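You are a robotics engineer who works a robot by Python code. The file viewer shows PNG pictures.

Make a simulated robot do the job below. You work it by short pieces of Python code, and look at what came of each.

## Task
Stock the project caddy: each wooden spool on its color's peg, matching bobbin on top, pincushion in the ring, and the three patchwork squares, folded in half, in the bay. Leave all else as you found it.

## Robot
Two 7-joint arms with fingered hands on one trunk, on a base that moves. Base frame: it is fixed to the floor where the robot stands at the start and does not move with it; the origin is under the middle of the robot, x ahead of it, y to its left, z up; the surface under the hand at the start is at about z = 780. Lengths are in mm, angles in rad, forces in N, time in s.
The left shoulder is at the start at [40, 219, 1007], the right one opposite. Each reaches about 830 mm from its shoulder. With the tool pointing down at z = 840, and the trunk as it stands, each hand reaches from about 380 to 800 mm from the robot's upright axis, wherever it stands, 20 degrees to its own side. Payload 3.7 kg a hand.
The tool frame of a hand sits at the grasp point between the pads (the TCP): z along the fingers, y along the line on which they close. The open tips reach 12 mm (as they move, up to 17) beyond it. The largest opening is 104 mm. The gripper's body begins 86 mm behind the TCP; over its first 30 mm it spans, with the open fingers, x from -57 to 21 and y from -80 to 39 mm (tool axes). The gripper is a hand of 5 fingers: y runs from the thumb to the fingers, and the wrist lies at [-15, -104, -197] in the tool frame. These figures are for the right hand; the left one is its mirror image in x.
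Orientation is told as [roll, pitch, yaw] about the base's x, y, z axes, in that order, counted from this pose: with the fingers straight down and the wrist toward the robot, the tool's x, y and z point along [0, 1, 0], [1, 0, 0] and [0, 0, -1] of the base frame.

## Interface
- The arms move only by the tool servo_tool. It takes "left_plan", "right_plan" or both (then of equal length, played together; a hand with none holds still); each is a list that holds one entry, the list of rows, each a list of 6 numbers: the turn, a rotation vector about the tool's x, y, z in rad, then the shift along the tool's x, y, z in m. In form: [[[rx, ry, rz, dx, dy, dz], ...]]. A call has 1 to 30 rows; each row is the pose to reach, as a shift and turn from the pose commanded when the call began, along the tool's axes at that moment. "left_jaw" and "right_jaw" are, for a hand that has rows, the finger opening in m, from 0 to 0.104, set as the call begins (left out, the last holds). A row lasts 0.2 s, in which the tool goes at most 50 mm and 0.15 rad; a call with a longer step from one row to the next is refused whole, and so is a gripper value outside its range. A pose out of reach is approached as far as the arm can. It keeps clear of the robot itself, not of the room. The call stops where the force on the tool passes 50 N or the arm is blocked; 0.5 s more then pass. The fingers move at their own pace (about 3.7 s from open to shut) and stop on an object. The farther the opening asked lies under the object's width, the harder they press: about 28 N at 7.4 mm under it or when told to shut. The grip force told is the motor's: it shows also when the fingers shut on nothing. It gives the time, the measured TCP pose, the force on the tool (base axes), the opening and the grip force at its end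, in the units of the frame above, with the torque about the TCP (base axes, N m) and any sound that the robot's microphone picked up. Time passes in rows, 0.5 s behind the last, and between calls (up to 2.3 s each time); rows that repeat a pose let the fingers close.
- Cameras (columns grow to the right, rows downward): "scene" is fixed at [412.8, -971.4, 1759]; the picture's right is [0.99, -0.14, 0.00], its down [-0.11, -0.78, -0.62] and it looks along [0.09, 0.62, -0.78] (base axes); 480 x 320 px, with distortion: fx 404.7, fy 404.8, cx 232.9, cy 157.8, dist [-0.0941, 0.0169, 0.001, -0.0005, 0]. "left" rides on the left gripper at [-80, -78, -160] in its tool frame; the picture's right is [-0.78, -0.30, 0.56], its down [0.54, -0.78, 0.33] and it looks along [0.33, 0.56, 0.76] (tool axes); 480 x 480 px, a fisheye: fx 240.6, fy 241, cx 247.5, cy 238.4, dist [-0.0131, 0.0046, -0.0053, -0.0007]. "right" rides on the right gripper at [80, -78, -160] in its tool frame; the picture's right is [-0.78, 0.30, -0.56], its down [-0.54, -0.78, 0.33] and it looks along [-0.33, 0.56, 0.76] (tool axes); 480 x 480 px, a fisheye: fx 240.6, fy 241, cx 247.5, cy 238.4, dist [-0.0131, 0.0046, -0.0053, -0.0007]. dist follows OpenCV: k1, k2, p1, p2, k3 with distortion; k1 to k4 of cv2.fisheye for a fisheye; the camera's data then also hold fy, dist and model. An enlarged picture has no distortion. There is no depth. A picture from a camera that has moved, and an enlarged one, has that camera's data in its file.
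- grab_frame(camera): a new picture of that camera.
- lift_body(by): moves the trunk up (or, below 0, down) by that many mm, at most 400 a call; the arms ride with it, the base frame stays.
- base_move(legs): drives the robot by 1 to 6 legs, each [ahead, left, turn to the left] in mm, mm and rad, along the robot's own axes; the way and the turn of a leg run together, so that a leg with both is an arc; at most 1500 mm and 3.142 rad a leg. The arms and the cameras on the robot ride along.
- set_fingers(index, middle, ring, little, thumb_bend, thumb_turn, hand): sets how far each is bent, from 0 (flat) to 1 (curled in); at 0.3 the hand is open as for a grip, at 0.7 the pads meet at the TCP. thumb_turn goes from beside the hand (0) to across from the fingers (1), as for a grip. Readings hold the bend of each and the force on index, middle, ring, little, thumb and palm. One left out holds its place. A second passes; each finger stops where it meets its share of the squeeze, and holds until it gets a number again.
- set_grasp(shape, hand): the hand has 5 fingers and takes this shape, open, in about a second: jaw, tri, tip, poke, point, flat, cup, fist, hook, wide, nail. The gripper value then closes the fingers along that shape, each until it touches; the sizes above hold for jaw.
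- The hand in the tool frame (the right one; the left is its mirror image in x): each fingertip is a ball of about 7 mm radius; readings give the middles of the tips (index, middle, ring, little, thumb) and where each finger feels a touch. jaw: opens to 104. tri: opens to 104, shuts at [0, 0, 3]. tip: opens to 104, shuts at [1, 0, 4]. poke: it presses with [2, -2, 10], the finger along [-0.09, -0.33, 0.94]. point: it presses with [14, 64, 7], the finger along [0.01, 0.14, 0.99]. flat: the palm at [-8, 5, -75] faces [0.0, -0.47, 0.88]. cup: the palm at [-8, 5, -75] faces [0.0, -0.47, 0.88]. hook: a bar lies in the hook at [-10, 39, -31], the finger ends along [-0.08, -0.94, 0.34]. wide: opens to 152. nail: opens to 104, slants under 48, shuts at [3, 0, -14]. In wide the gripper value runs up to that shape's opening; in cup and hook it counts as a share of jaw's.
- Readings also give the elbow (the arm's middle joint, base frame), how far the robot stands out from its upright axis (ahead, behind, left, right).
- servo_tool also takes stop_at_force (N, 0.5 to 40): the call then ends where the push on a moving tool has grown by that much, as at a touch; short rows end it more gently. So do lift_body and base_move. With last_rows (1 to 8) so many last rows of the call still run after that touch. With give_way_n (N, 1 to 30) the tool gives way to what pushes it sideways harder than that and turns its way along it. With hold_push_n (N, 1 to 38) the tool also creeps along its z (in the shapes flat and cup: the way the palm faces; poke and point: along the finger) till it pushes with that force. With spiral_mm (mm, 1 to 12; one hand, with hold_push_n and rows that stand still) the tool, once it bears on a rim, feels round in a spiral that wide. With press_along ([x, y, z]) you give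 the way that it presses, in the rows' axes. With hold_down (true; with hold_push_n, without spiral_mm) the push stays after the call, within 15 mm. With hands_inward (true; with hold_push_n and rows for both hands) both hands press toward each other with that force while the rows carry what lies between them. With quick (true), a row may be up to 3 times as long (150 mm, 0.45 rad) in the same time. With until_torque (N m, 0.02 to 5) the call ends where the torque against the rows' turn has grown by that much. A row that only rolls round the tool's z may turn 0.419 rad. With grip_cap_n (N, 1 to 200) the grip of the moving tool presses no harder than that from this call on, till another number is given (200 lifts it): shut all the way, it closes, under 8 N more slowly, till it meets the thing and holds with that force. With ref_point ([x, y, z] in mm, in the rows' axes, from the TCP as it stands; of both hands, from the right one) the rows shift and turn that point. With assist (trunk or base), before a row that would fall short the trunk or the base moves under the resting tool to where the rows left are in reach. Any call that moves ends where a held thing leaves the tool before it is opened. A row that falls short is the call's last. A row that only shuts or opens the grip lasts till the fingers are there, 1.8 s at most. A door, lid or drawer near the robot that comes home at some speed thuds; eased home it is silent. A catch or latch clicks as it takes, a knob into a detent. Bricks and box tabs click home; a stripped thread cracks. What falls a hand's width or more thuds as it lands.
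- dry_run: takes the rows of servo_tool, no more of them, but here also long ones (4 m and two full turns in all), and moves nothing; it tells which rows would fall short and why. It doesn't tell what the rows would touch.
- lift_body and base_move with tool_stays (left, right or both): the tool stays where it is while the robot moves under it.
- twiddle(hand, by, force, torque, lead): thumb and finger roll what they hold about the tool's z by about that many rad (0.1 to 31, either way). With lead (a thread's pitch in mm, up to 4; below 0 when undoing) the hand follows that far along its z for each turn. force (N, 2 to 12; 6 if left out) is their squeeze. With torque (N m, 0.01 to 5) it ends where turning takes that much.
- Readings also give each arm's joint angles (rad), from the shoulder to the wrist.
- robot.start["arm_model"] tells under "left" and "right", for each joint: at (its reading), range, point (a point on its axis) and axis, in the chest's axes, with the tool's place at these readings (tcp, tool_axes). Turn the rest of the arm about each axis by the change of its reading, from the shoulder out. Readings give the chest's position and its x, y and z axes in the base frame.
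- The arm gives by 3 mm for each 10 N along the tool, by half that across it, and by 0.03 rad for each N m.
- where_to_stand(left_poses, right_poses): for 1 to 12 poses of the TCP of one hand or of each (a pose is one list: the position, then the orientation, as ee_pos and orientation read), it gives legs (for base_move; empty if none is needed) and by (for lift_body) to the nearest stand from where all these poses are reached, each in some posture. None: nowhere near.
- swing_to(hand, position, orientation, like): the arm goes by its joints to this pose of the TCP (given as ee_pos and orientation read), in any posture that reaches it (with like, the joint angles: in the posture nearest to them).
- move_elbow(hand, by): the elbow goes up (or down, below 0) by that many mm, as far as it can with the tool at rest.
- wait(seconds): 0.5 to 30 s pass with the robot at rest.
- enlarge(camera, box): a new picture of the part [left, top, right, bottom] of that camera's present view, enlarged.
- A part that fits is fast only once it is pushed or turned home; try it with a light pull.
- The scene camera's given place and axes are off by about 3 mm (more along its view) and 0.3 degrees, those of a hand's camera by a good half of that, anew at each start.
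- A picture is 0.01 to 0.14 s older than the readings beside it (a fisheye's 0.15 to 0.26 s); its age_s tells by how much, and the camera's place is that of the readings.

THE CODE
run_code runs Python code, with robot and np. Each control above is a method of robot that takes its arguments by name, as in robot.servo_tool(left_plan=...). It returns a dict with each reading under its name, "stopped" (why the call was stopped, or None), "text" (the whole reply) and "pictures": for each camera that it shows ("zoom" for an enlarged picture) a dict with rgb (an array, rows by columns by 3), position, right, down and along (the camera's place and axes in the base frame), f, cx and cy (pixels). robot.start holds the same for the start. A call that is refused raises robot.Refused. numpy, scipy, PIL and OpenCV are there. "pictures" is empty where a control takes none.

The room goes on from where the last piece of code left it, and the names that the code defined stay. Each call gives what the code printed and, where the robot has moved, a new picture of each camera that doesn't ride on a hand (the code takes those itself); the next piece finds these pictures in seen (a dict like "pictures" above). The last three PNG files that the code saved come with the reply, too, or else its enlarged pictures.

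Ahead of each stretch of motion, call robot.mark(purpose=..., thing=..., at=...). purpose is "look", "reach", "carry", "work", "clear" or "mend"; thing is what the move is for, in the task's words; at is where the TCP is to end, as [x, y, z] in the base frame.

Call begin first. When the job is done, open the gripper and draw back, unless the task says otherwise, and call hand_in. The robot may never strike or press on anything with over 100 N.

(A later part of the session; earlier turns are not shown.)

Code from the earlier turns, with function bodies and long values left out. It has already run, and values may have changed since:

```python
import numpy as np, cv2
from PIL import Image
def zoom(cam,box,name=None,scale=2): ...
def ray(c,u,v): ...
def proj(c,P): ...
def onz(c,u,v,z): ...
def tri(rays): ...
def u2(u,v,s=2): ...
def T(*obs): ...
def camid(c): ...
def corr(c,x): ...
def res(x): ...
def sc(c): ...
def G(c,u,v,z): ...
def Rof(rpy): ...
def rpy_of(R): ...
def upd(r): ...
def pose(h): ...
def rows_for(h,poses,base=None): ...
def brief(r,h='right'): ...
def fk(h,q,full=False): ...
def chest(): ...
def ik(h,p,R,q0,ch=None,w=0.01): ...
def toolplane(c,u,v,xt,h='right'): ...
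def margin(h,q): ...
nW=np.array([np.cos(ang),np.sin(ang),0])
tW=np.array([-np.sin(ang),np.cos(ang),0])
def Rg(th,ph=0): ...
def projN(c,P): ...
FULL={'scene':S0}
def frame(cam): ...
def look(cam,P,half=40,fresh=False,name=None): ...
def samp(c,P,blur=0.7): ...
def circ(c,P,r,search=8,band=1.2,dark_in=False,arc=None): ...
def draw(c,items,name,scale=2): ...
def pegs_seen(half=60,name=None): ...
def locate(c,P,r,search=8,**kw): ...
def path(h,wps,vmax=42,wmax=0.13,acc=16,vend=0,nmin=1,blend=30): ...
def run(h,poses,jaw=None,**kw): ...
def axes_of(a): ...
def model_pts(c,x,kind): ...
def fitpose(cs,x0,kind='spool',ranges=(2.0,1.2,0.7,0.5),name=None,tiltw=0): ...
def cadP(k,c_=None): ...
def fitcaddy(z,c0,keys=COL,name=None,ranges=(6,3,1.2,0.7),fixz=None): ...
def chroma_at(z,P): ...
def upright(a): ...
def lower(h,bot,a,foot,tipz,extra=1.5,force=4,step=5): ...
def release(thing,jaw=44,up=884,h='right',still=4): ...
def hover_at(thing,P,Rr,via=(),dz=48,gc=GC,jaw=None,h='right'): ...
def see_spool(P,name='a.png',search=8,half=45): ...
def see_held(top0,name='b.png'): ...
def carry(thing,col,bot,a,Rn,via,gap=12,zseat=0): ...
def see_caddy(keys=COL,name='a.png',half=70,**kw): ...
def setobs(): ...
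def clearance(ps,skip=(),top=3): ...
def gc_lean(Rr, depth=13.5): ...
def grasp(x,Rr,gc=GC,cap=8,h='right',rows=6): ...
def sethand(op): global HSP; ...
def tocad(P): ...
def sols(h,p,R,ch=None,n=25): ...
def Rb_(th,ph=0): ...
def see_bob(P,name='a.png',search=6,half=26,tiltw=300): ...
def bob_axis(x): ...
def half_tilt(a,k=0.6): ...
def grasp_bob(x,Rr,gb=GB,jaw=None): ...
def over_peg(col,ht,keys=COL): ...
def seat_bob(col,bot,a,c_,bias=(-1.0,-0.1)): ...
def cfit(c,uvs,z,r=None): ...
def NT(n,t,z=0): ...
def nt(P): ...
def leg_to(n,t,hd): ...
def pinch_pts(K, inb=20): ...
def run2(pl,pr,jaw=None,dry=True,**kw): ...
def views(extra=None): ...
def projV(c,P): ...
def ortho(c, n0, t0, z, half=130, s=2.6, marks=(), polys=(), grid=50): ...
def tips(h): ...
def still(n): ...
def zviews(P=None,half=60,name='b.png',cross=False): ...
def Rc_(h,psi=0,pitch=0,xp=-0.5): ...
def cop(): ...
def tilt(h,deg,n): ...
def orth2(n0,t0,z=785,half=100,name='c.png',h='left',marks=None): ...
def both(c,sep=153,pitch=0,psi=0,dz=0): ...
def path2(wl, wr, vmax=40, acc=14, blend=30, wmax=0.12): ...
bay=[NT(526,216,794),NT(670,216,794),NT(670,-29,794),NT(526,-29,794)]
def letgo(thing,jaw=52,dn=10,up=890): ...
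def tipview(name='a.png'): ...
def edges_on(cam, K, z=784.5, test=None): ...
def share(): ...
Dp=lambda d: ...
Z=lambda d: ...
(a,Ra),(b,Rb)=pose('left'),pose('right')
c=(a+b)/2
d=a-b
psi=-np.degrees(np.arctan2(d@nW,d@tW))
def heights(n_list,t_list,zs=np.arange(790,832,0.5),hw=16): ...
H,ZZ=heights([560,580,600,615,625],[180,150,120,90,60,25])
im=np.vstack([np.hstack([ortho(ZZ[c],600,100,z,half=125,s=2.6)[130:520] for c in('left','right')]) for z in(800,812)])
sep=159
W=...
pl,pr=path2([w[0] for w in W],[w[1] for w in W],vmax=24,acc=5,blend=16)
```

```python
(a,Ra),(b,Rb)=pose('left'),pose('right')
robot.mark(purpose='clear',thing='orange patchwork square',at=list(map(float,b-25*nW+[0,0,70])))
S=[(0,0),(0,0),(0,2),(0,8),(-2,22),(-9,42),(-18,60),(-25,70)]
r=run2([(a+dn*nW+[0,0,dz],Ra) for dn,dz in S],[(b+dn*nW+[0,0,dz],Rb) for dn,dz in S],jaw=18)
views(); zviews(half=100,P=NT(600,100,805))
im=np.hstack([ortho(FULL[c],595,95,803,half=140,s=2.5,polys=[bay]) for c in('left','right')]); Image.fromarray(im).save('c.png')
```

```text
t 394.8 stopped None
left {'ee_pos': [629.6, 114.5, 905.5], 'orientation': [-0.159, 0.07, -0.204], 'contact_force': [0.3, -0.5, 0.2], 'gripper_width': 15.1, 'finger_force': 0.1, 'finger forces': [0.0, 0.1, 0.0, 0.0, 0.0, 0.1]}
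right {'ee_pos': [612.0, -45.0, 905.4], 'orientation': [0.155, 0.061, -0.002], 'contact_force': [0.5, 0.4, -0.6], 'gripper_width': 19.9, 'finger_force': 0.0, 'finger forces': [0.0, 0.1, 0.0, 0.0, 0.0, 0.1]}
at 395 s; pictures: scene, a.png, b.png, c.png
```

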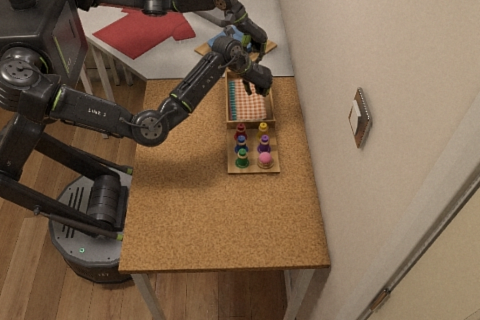

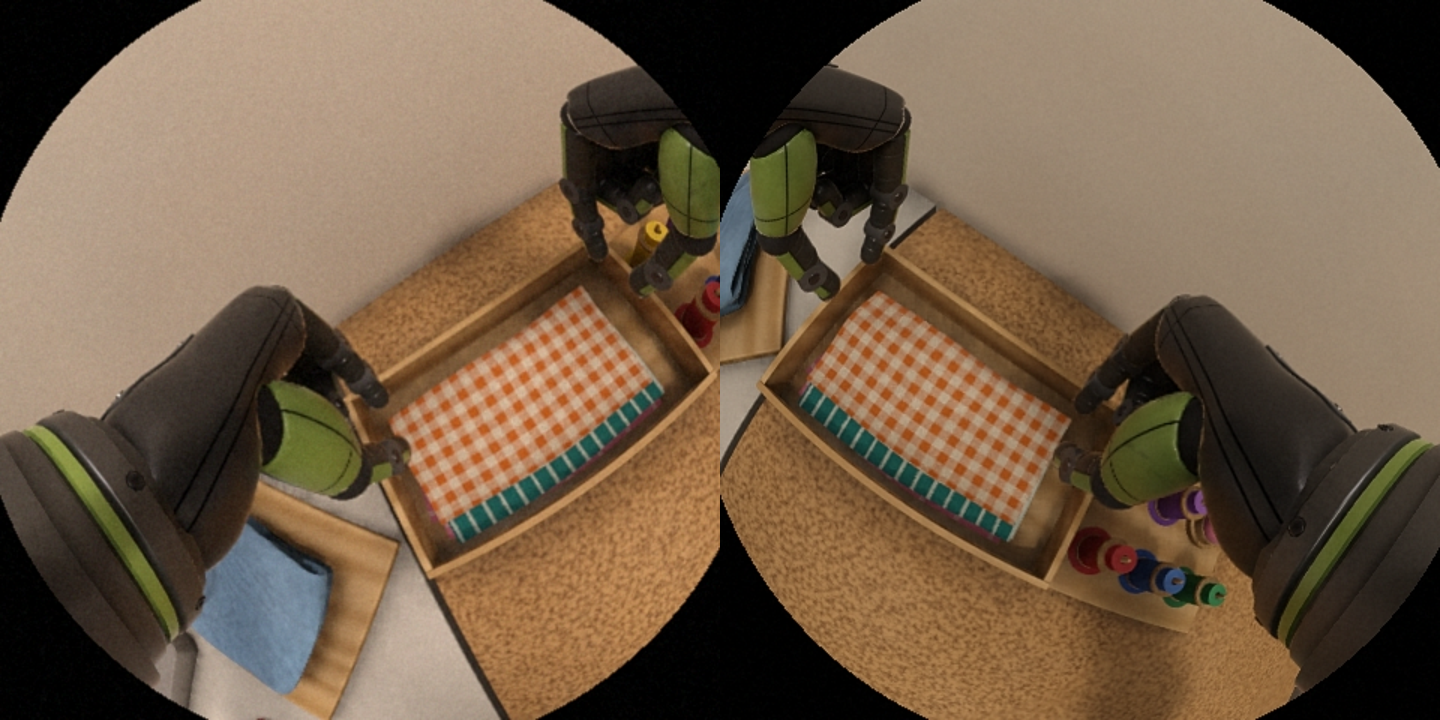

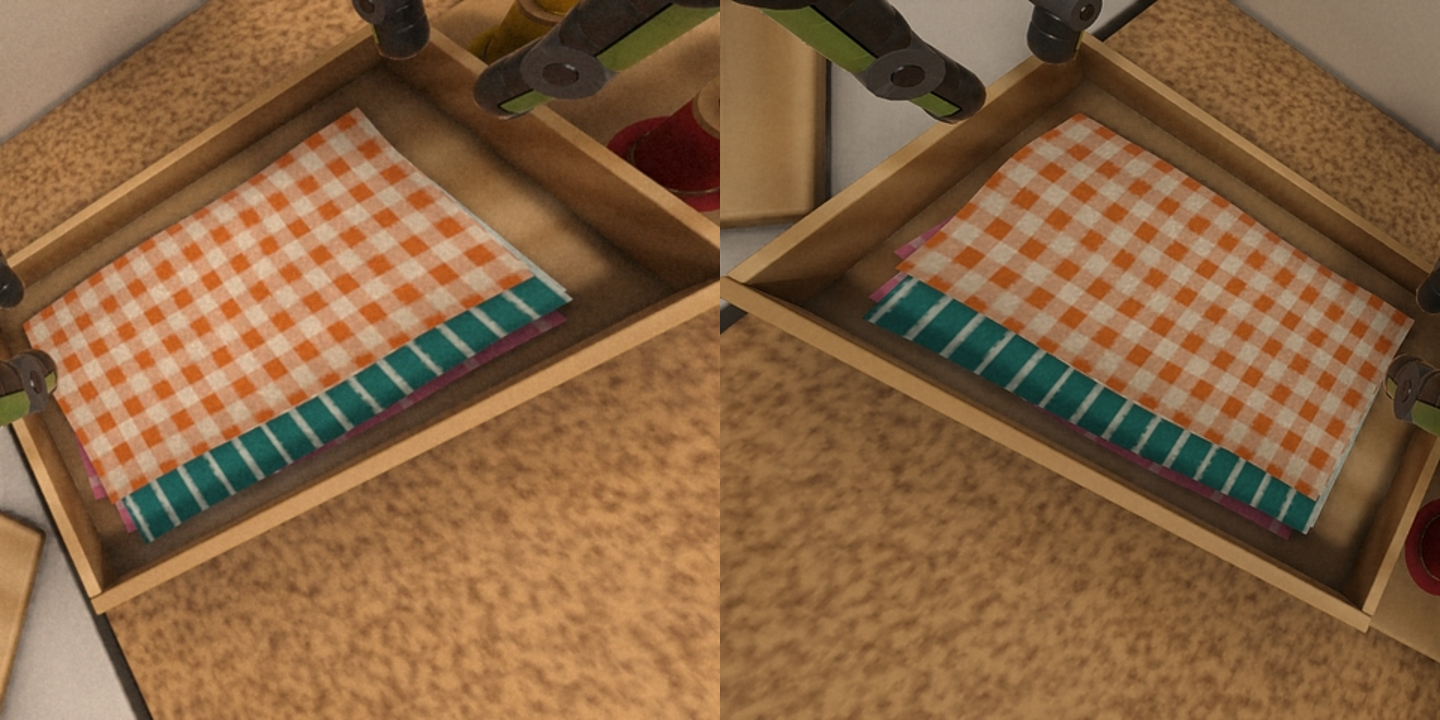

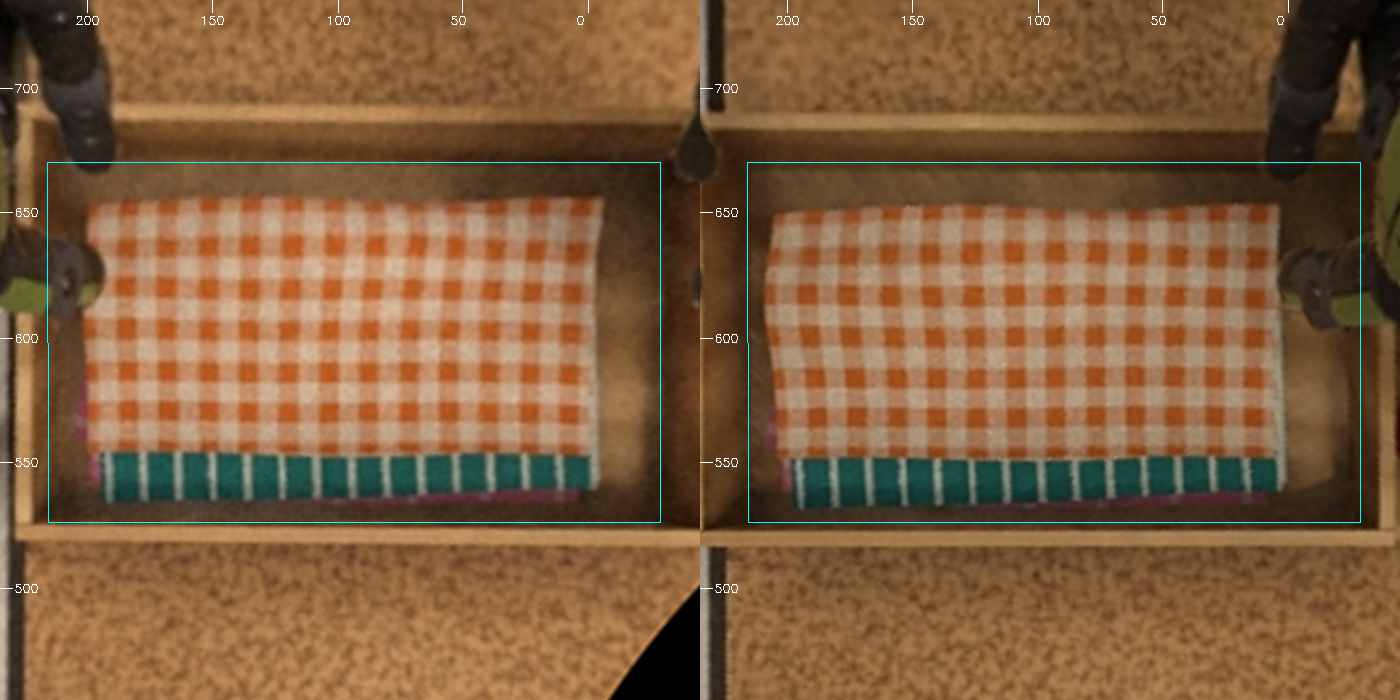

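```python
wl=[(NT(430,200,945),Rc_('left',0,0,0))]; wr=[(NT(430,-60,945),Rc_('right',0,0,0))]
pl,pr=path2(wl,wr,vmax=32,acc=8)
print(len(pl))
robot.mark(purpose='clear',thing='project caddy',at=list(map(float,pr[-1][0])))
r=run2(pl+[pl[-1]]*2,pr+[pr[-1]]*2,jaw=90)
frame('scene'); z=look('scene',NT(600,0,810),half=80,name='c.png')
frame('right'); frame('left')
ims=[Image.fromarray(look('right',NT(598,-125,820),half=75)['rgb']).resize((720,720),Image.BICUBIC),Image.fromarray(look('left',NT(598,20,810),half=110)['rgb']).resize((720,720),Image.BICUBIC)]
im=Image.new('RGB',(1440,720)); im.paste(ims[0],(0,0)); im.paste(ims[1],(720,0)); im.save('b.png')
s0=robot.start['pictures']['scene']['rgb']; s1=frame('scene')['rgb']
Image.fromarray(np.hstack([cv2.resize(np.ascontiguousarray(s),(720,480),interpolation=cv2.INTER_CUBIC) for s in(s0,s1)])).save('a.png')
```

```text
10
t 397.5 stopped None
left {'ee_pos': [448.9, 153.3, 944.3], 'orientation': [-0.147, -0.007, -0.215], 'contact_force': [0.3, -0.4, 0.3], 'gripper_width': 89.6, 'finger_force': 0.0, 'finger forces': [0.0, 0.0, 0.0, 0.0, 0.0, 0.1]}
right {'ee_pos': [421.3, -106.1, 945.2], 'orientation': [0.154, 0.007, -0.002], 'contact_force': [0.3, 0.3, -0.6], 'gripper_width': 90.2, 'finger_force': 0.1, 'finger forces': [0.0, 0.0, 0.0, 0.0, 0.0, 0.0]}
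at 397 s; pictures: scene, c.png, b.png, a.png
```

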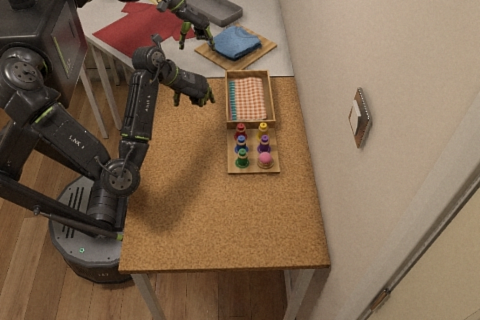

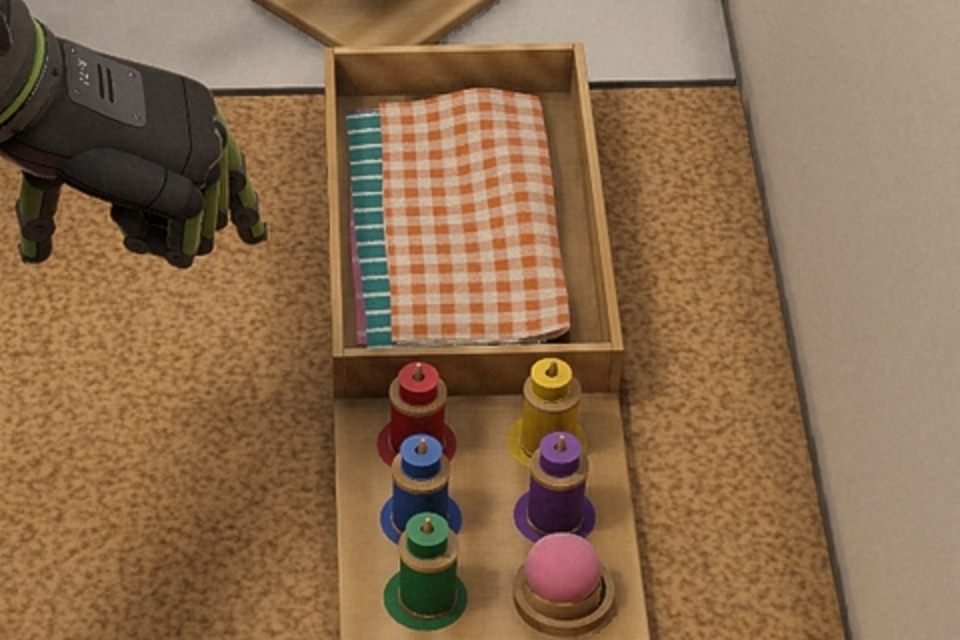

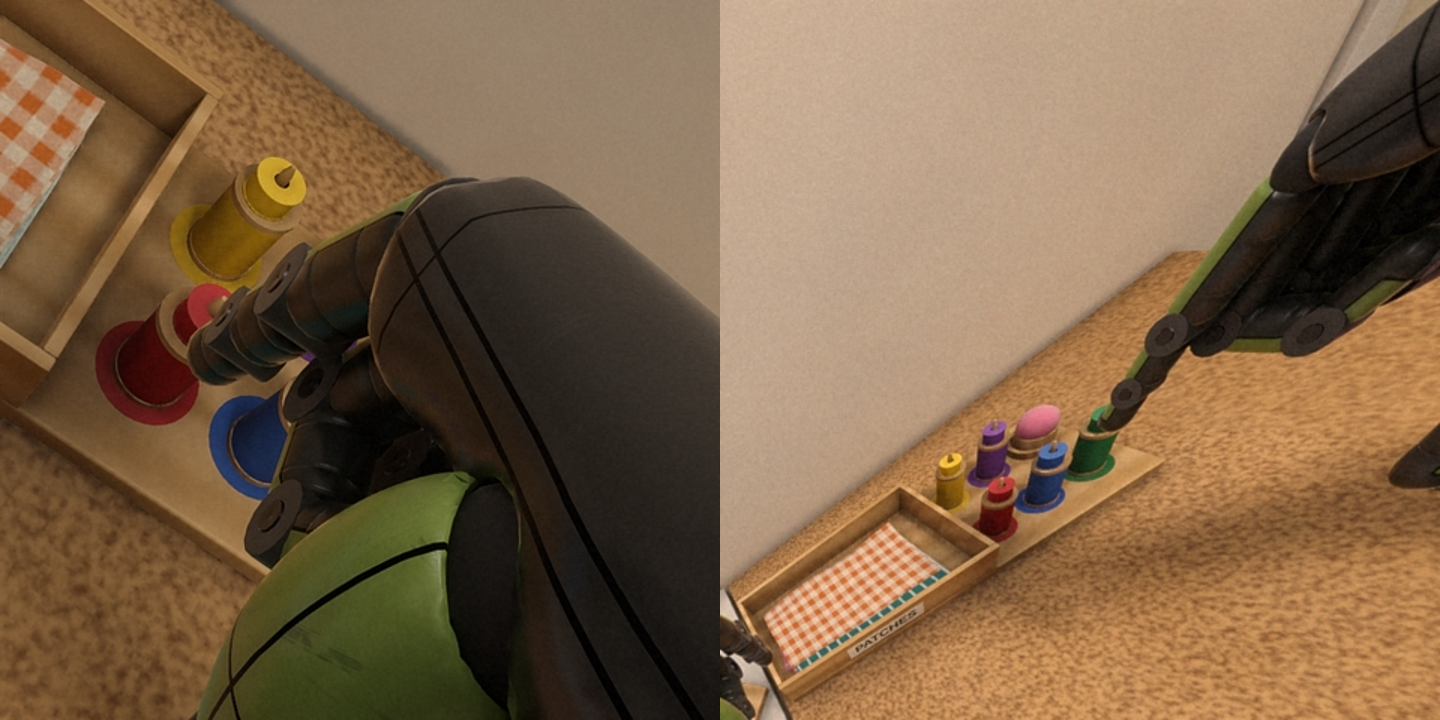

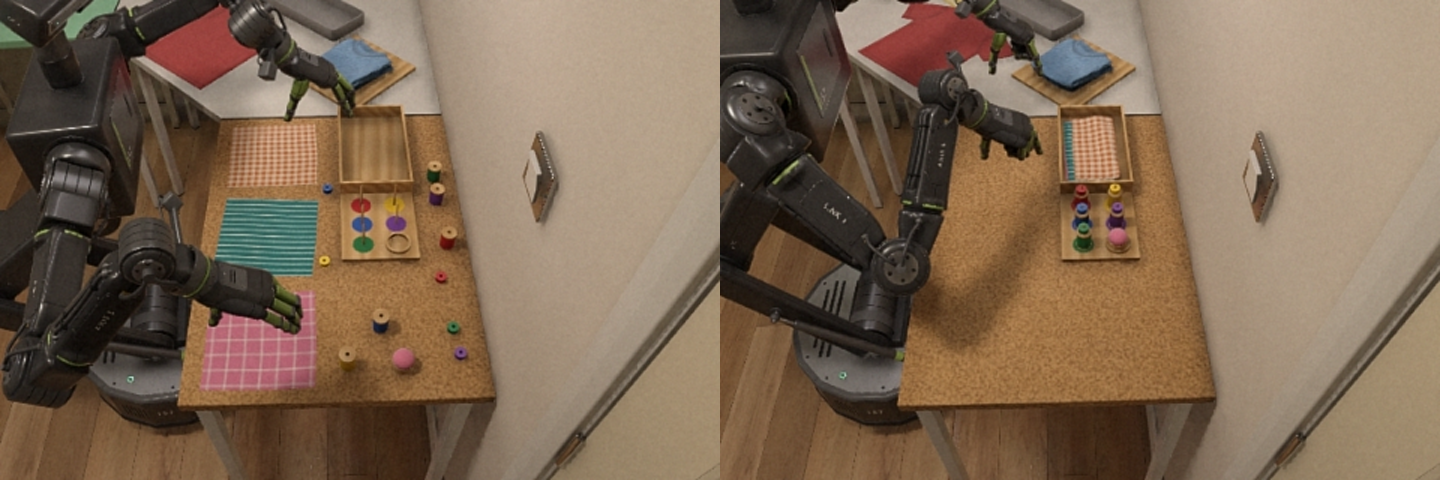

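```python
s0=robot.start['pictures']['scene']['rgb']; s1=frame('scene')['rgb']
crop=lambda s: cv2.resize(np.ascontiguousarray(s[0:185,170:390]),(660,555),interpolation=cv2.INTER_CUBIC)
Image.fromarray(np.hstack([crop(s0),crop(s1)])).save('a.png')
z=look('scene',NT(598,-125,820),half=42,name='b.png')
```

```text
at 397 s; pictures: a.png, b.png
```

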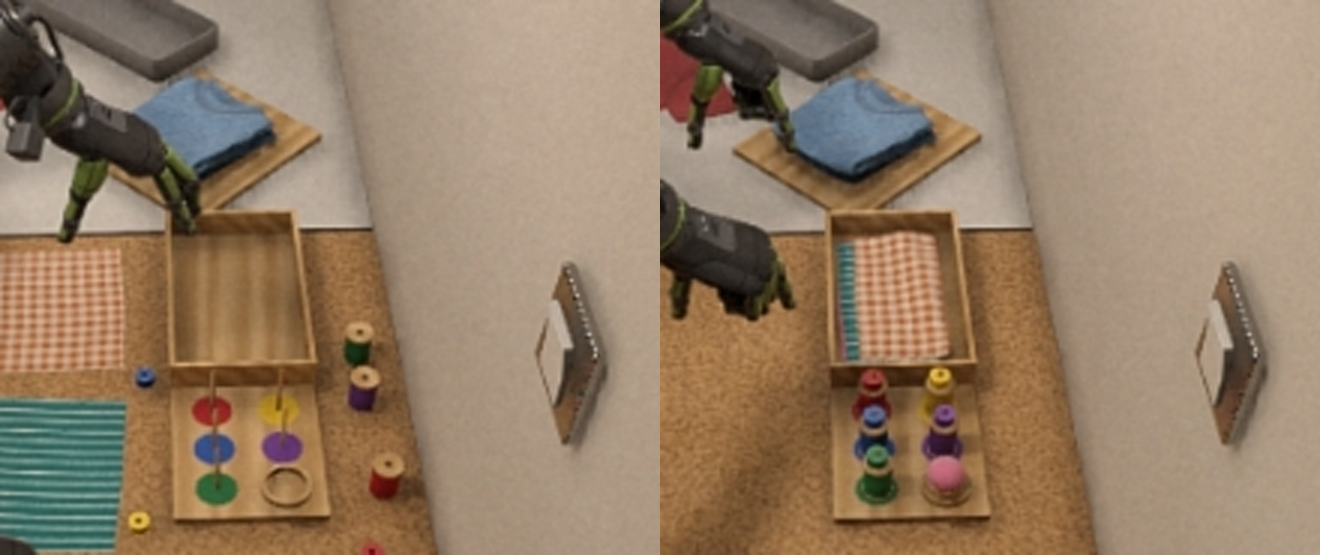

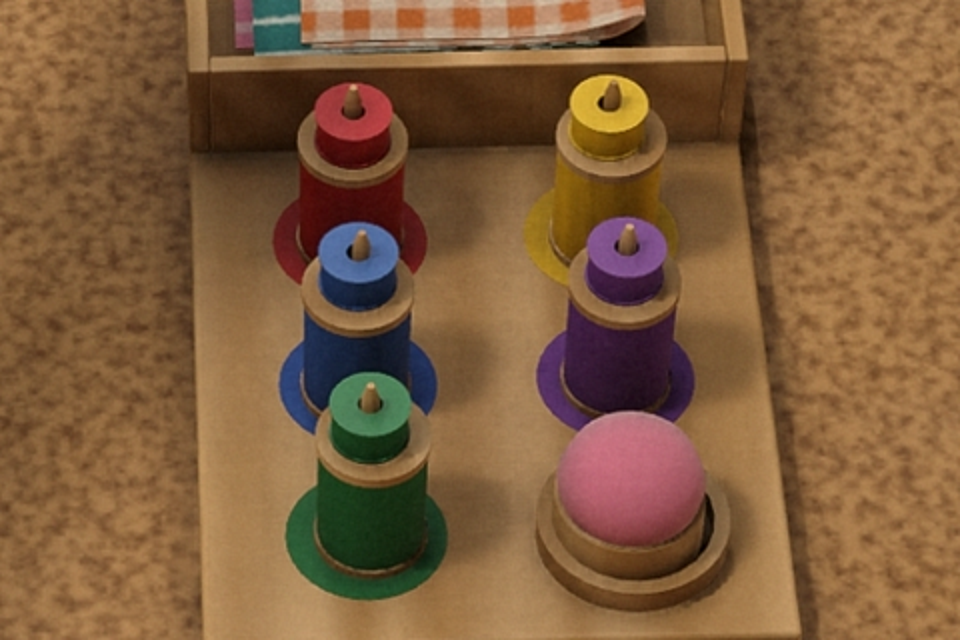

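Request:
hand_in()

```text
Handed in.
```

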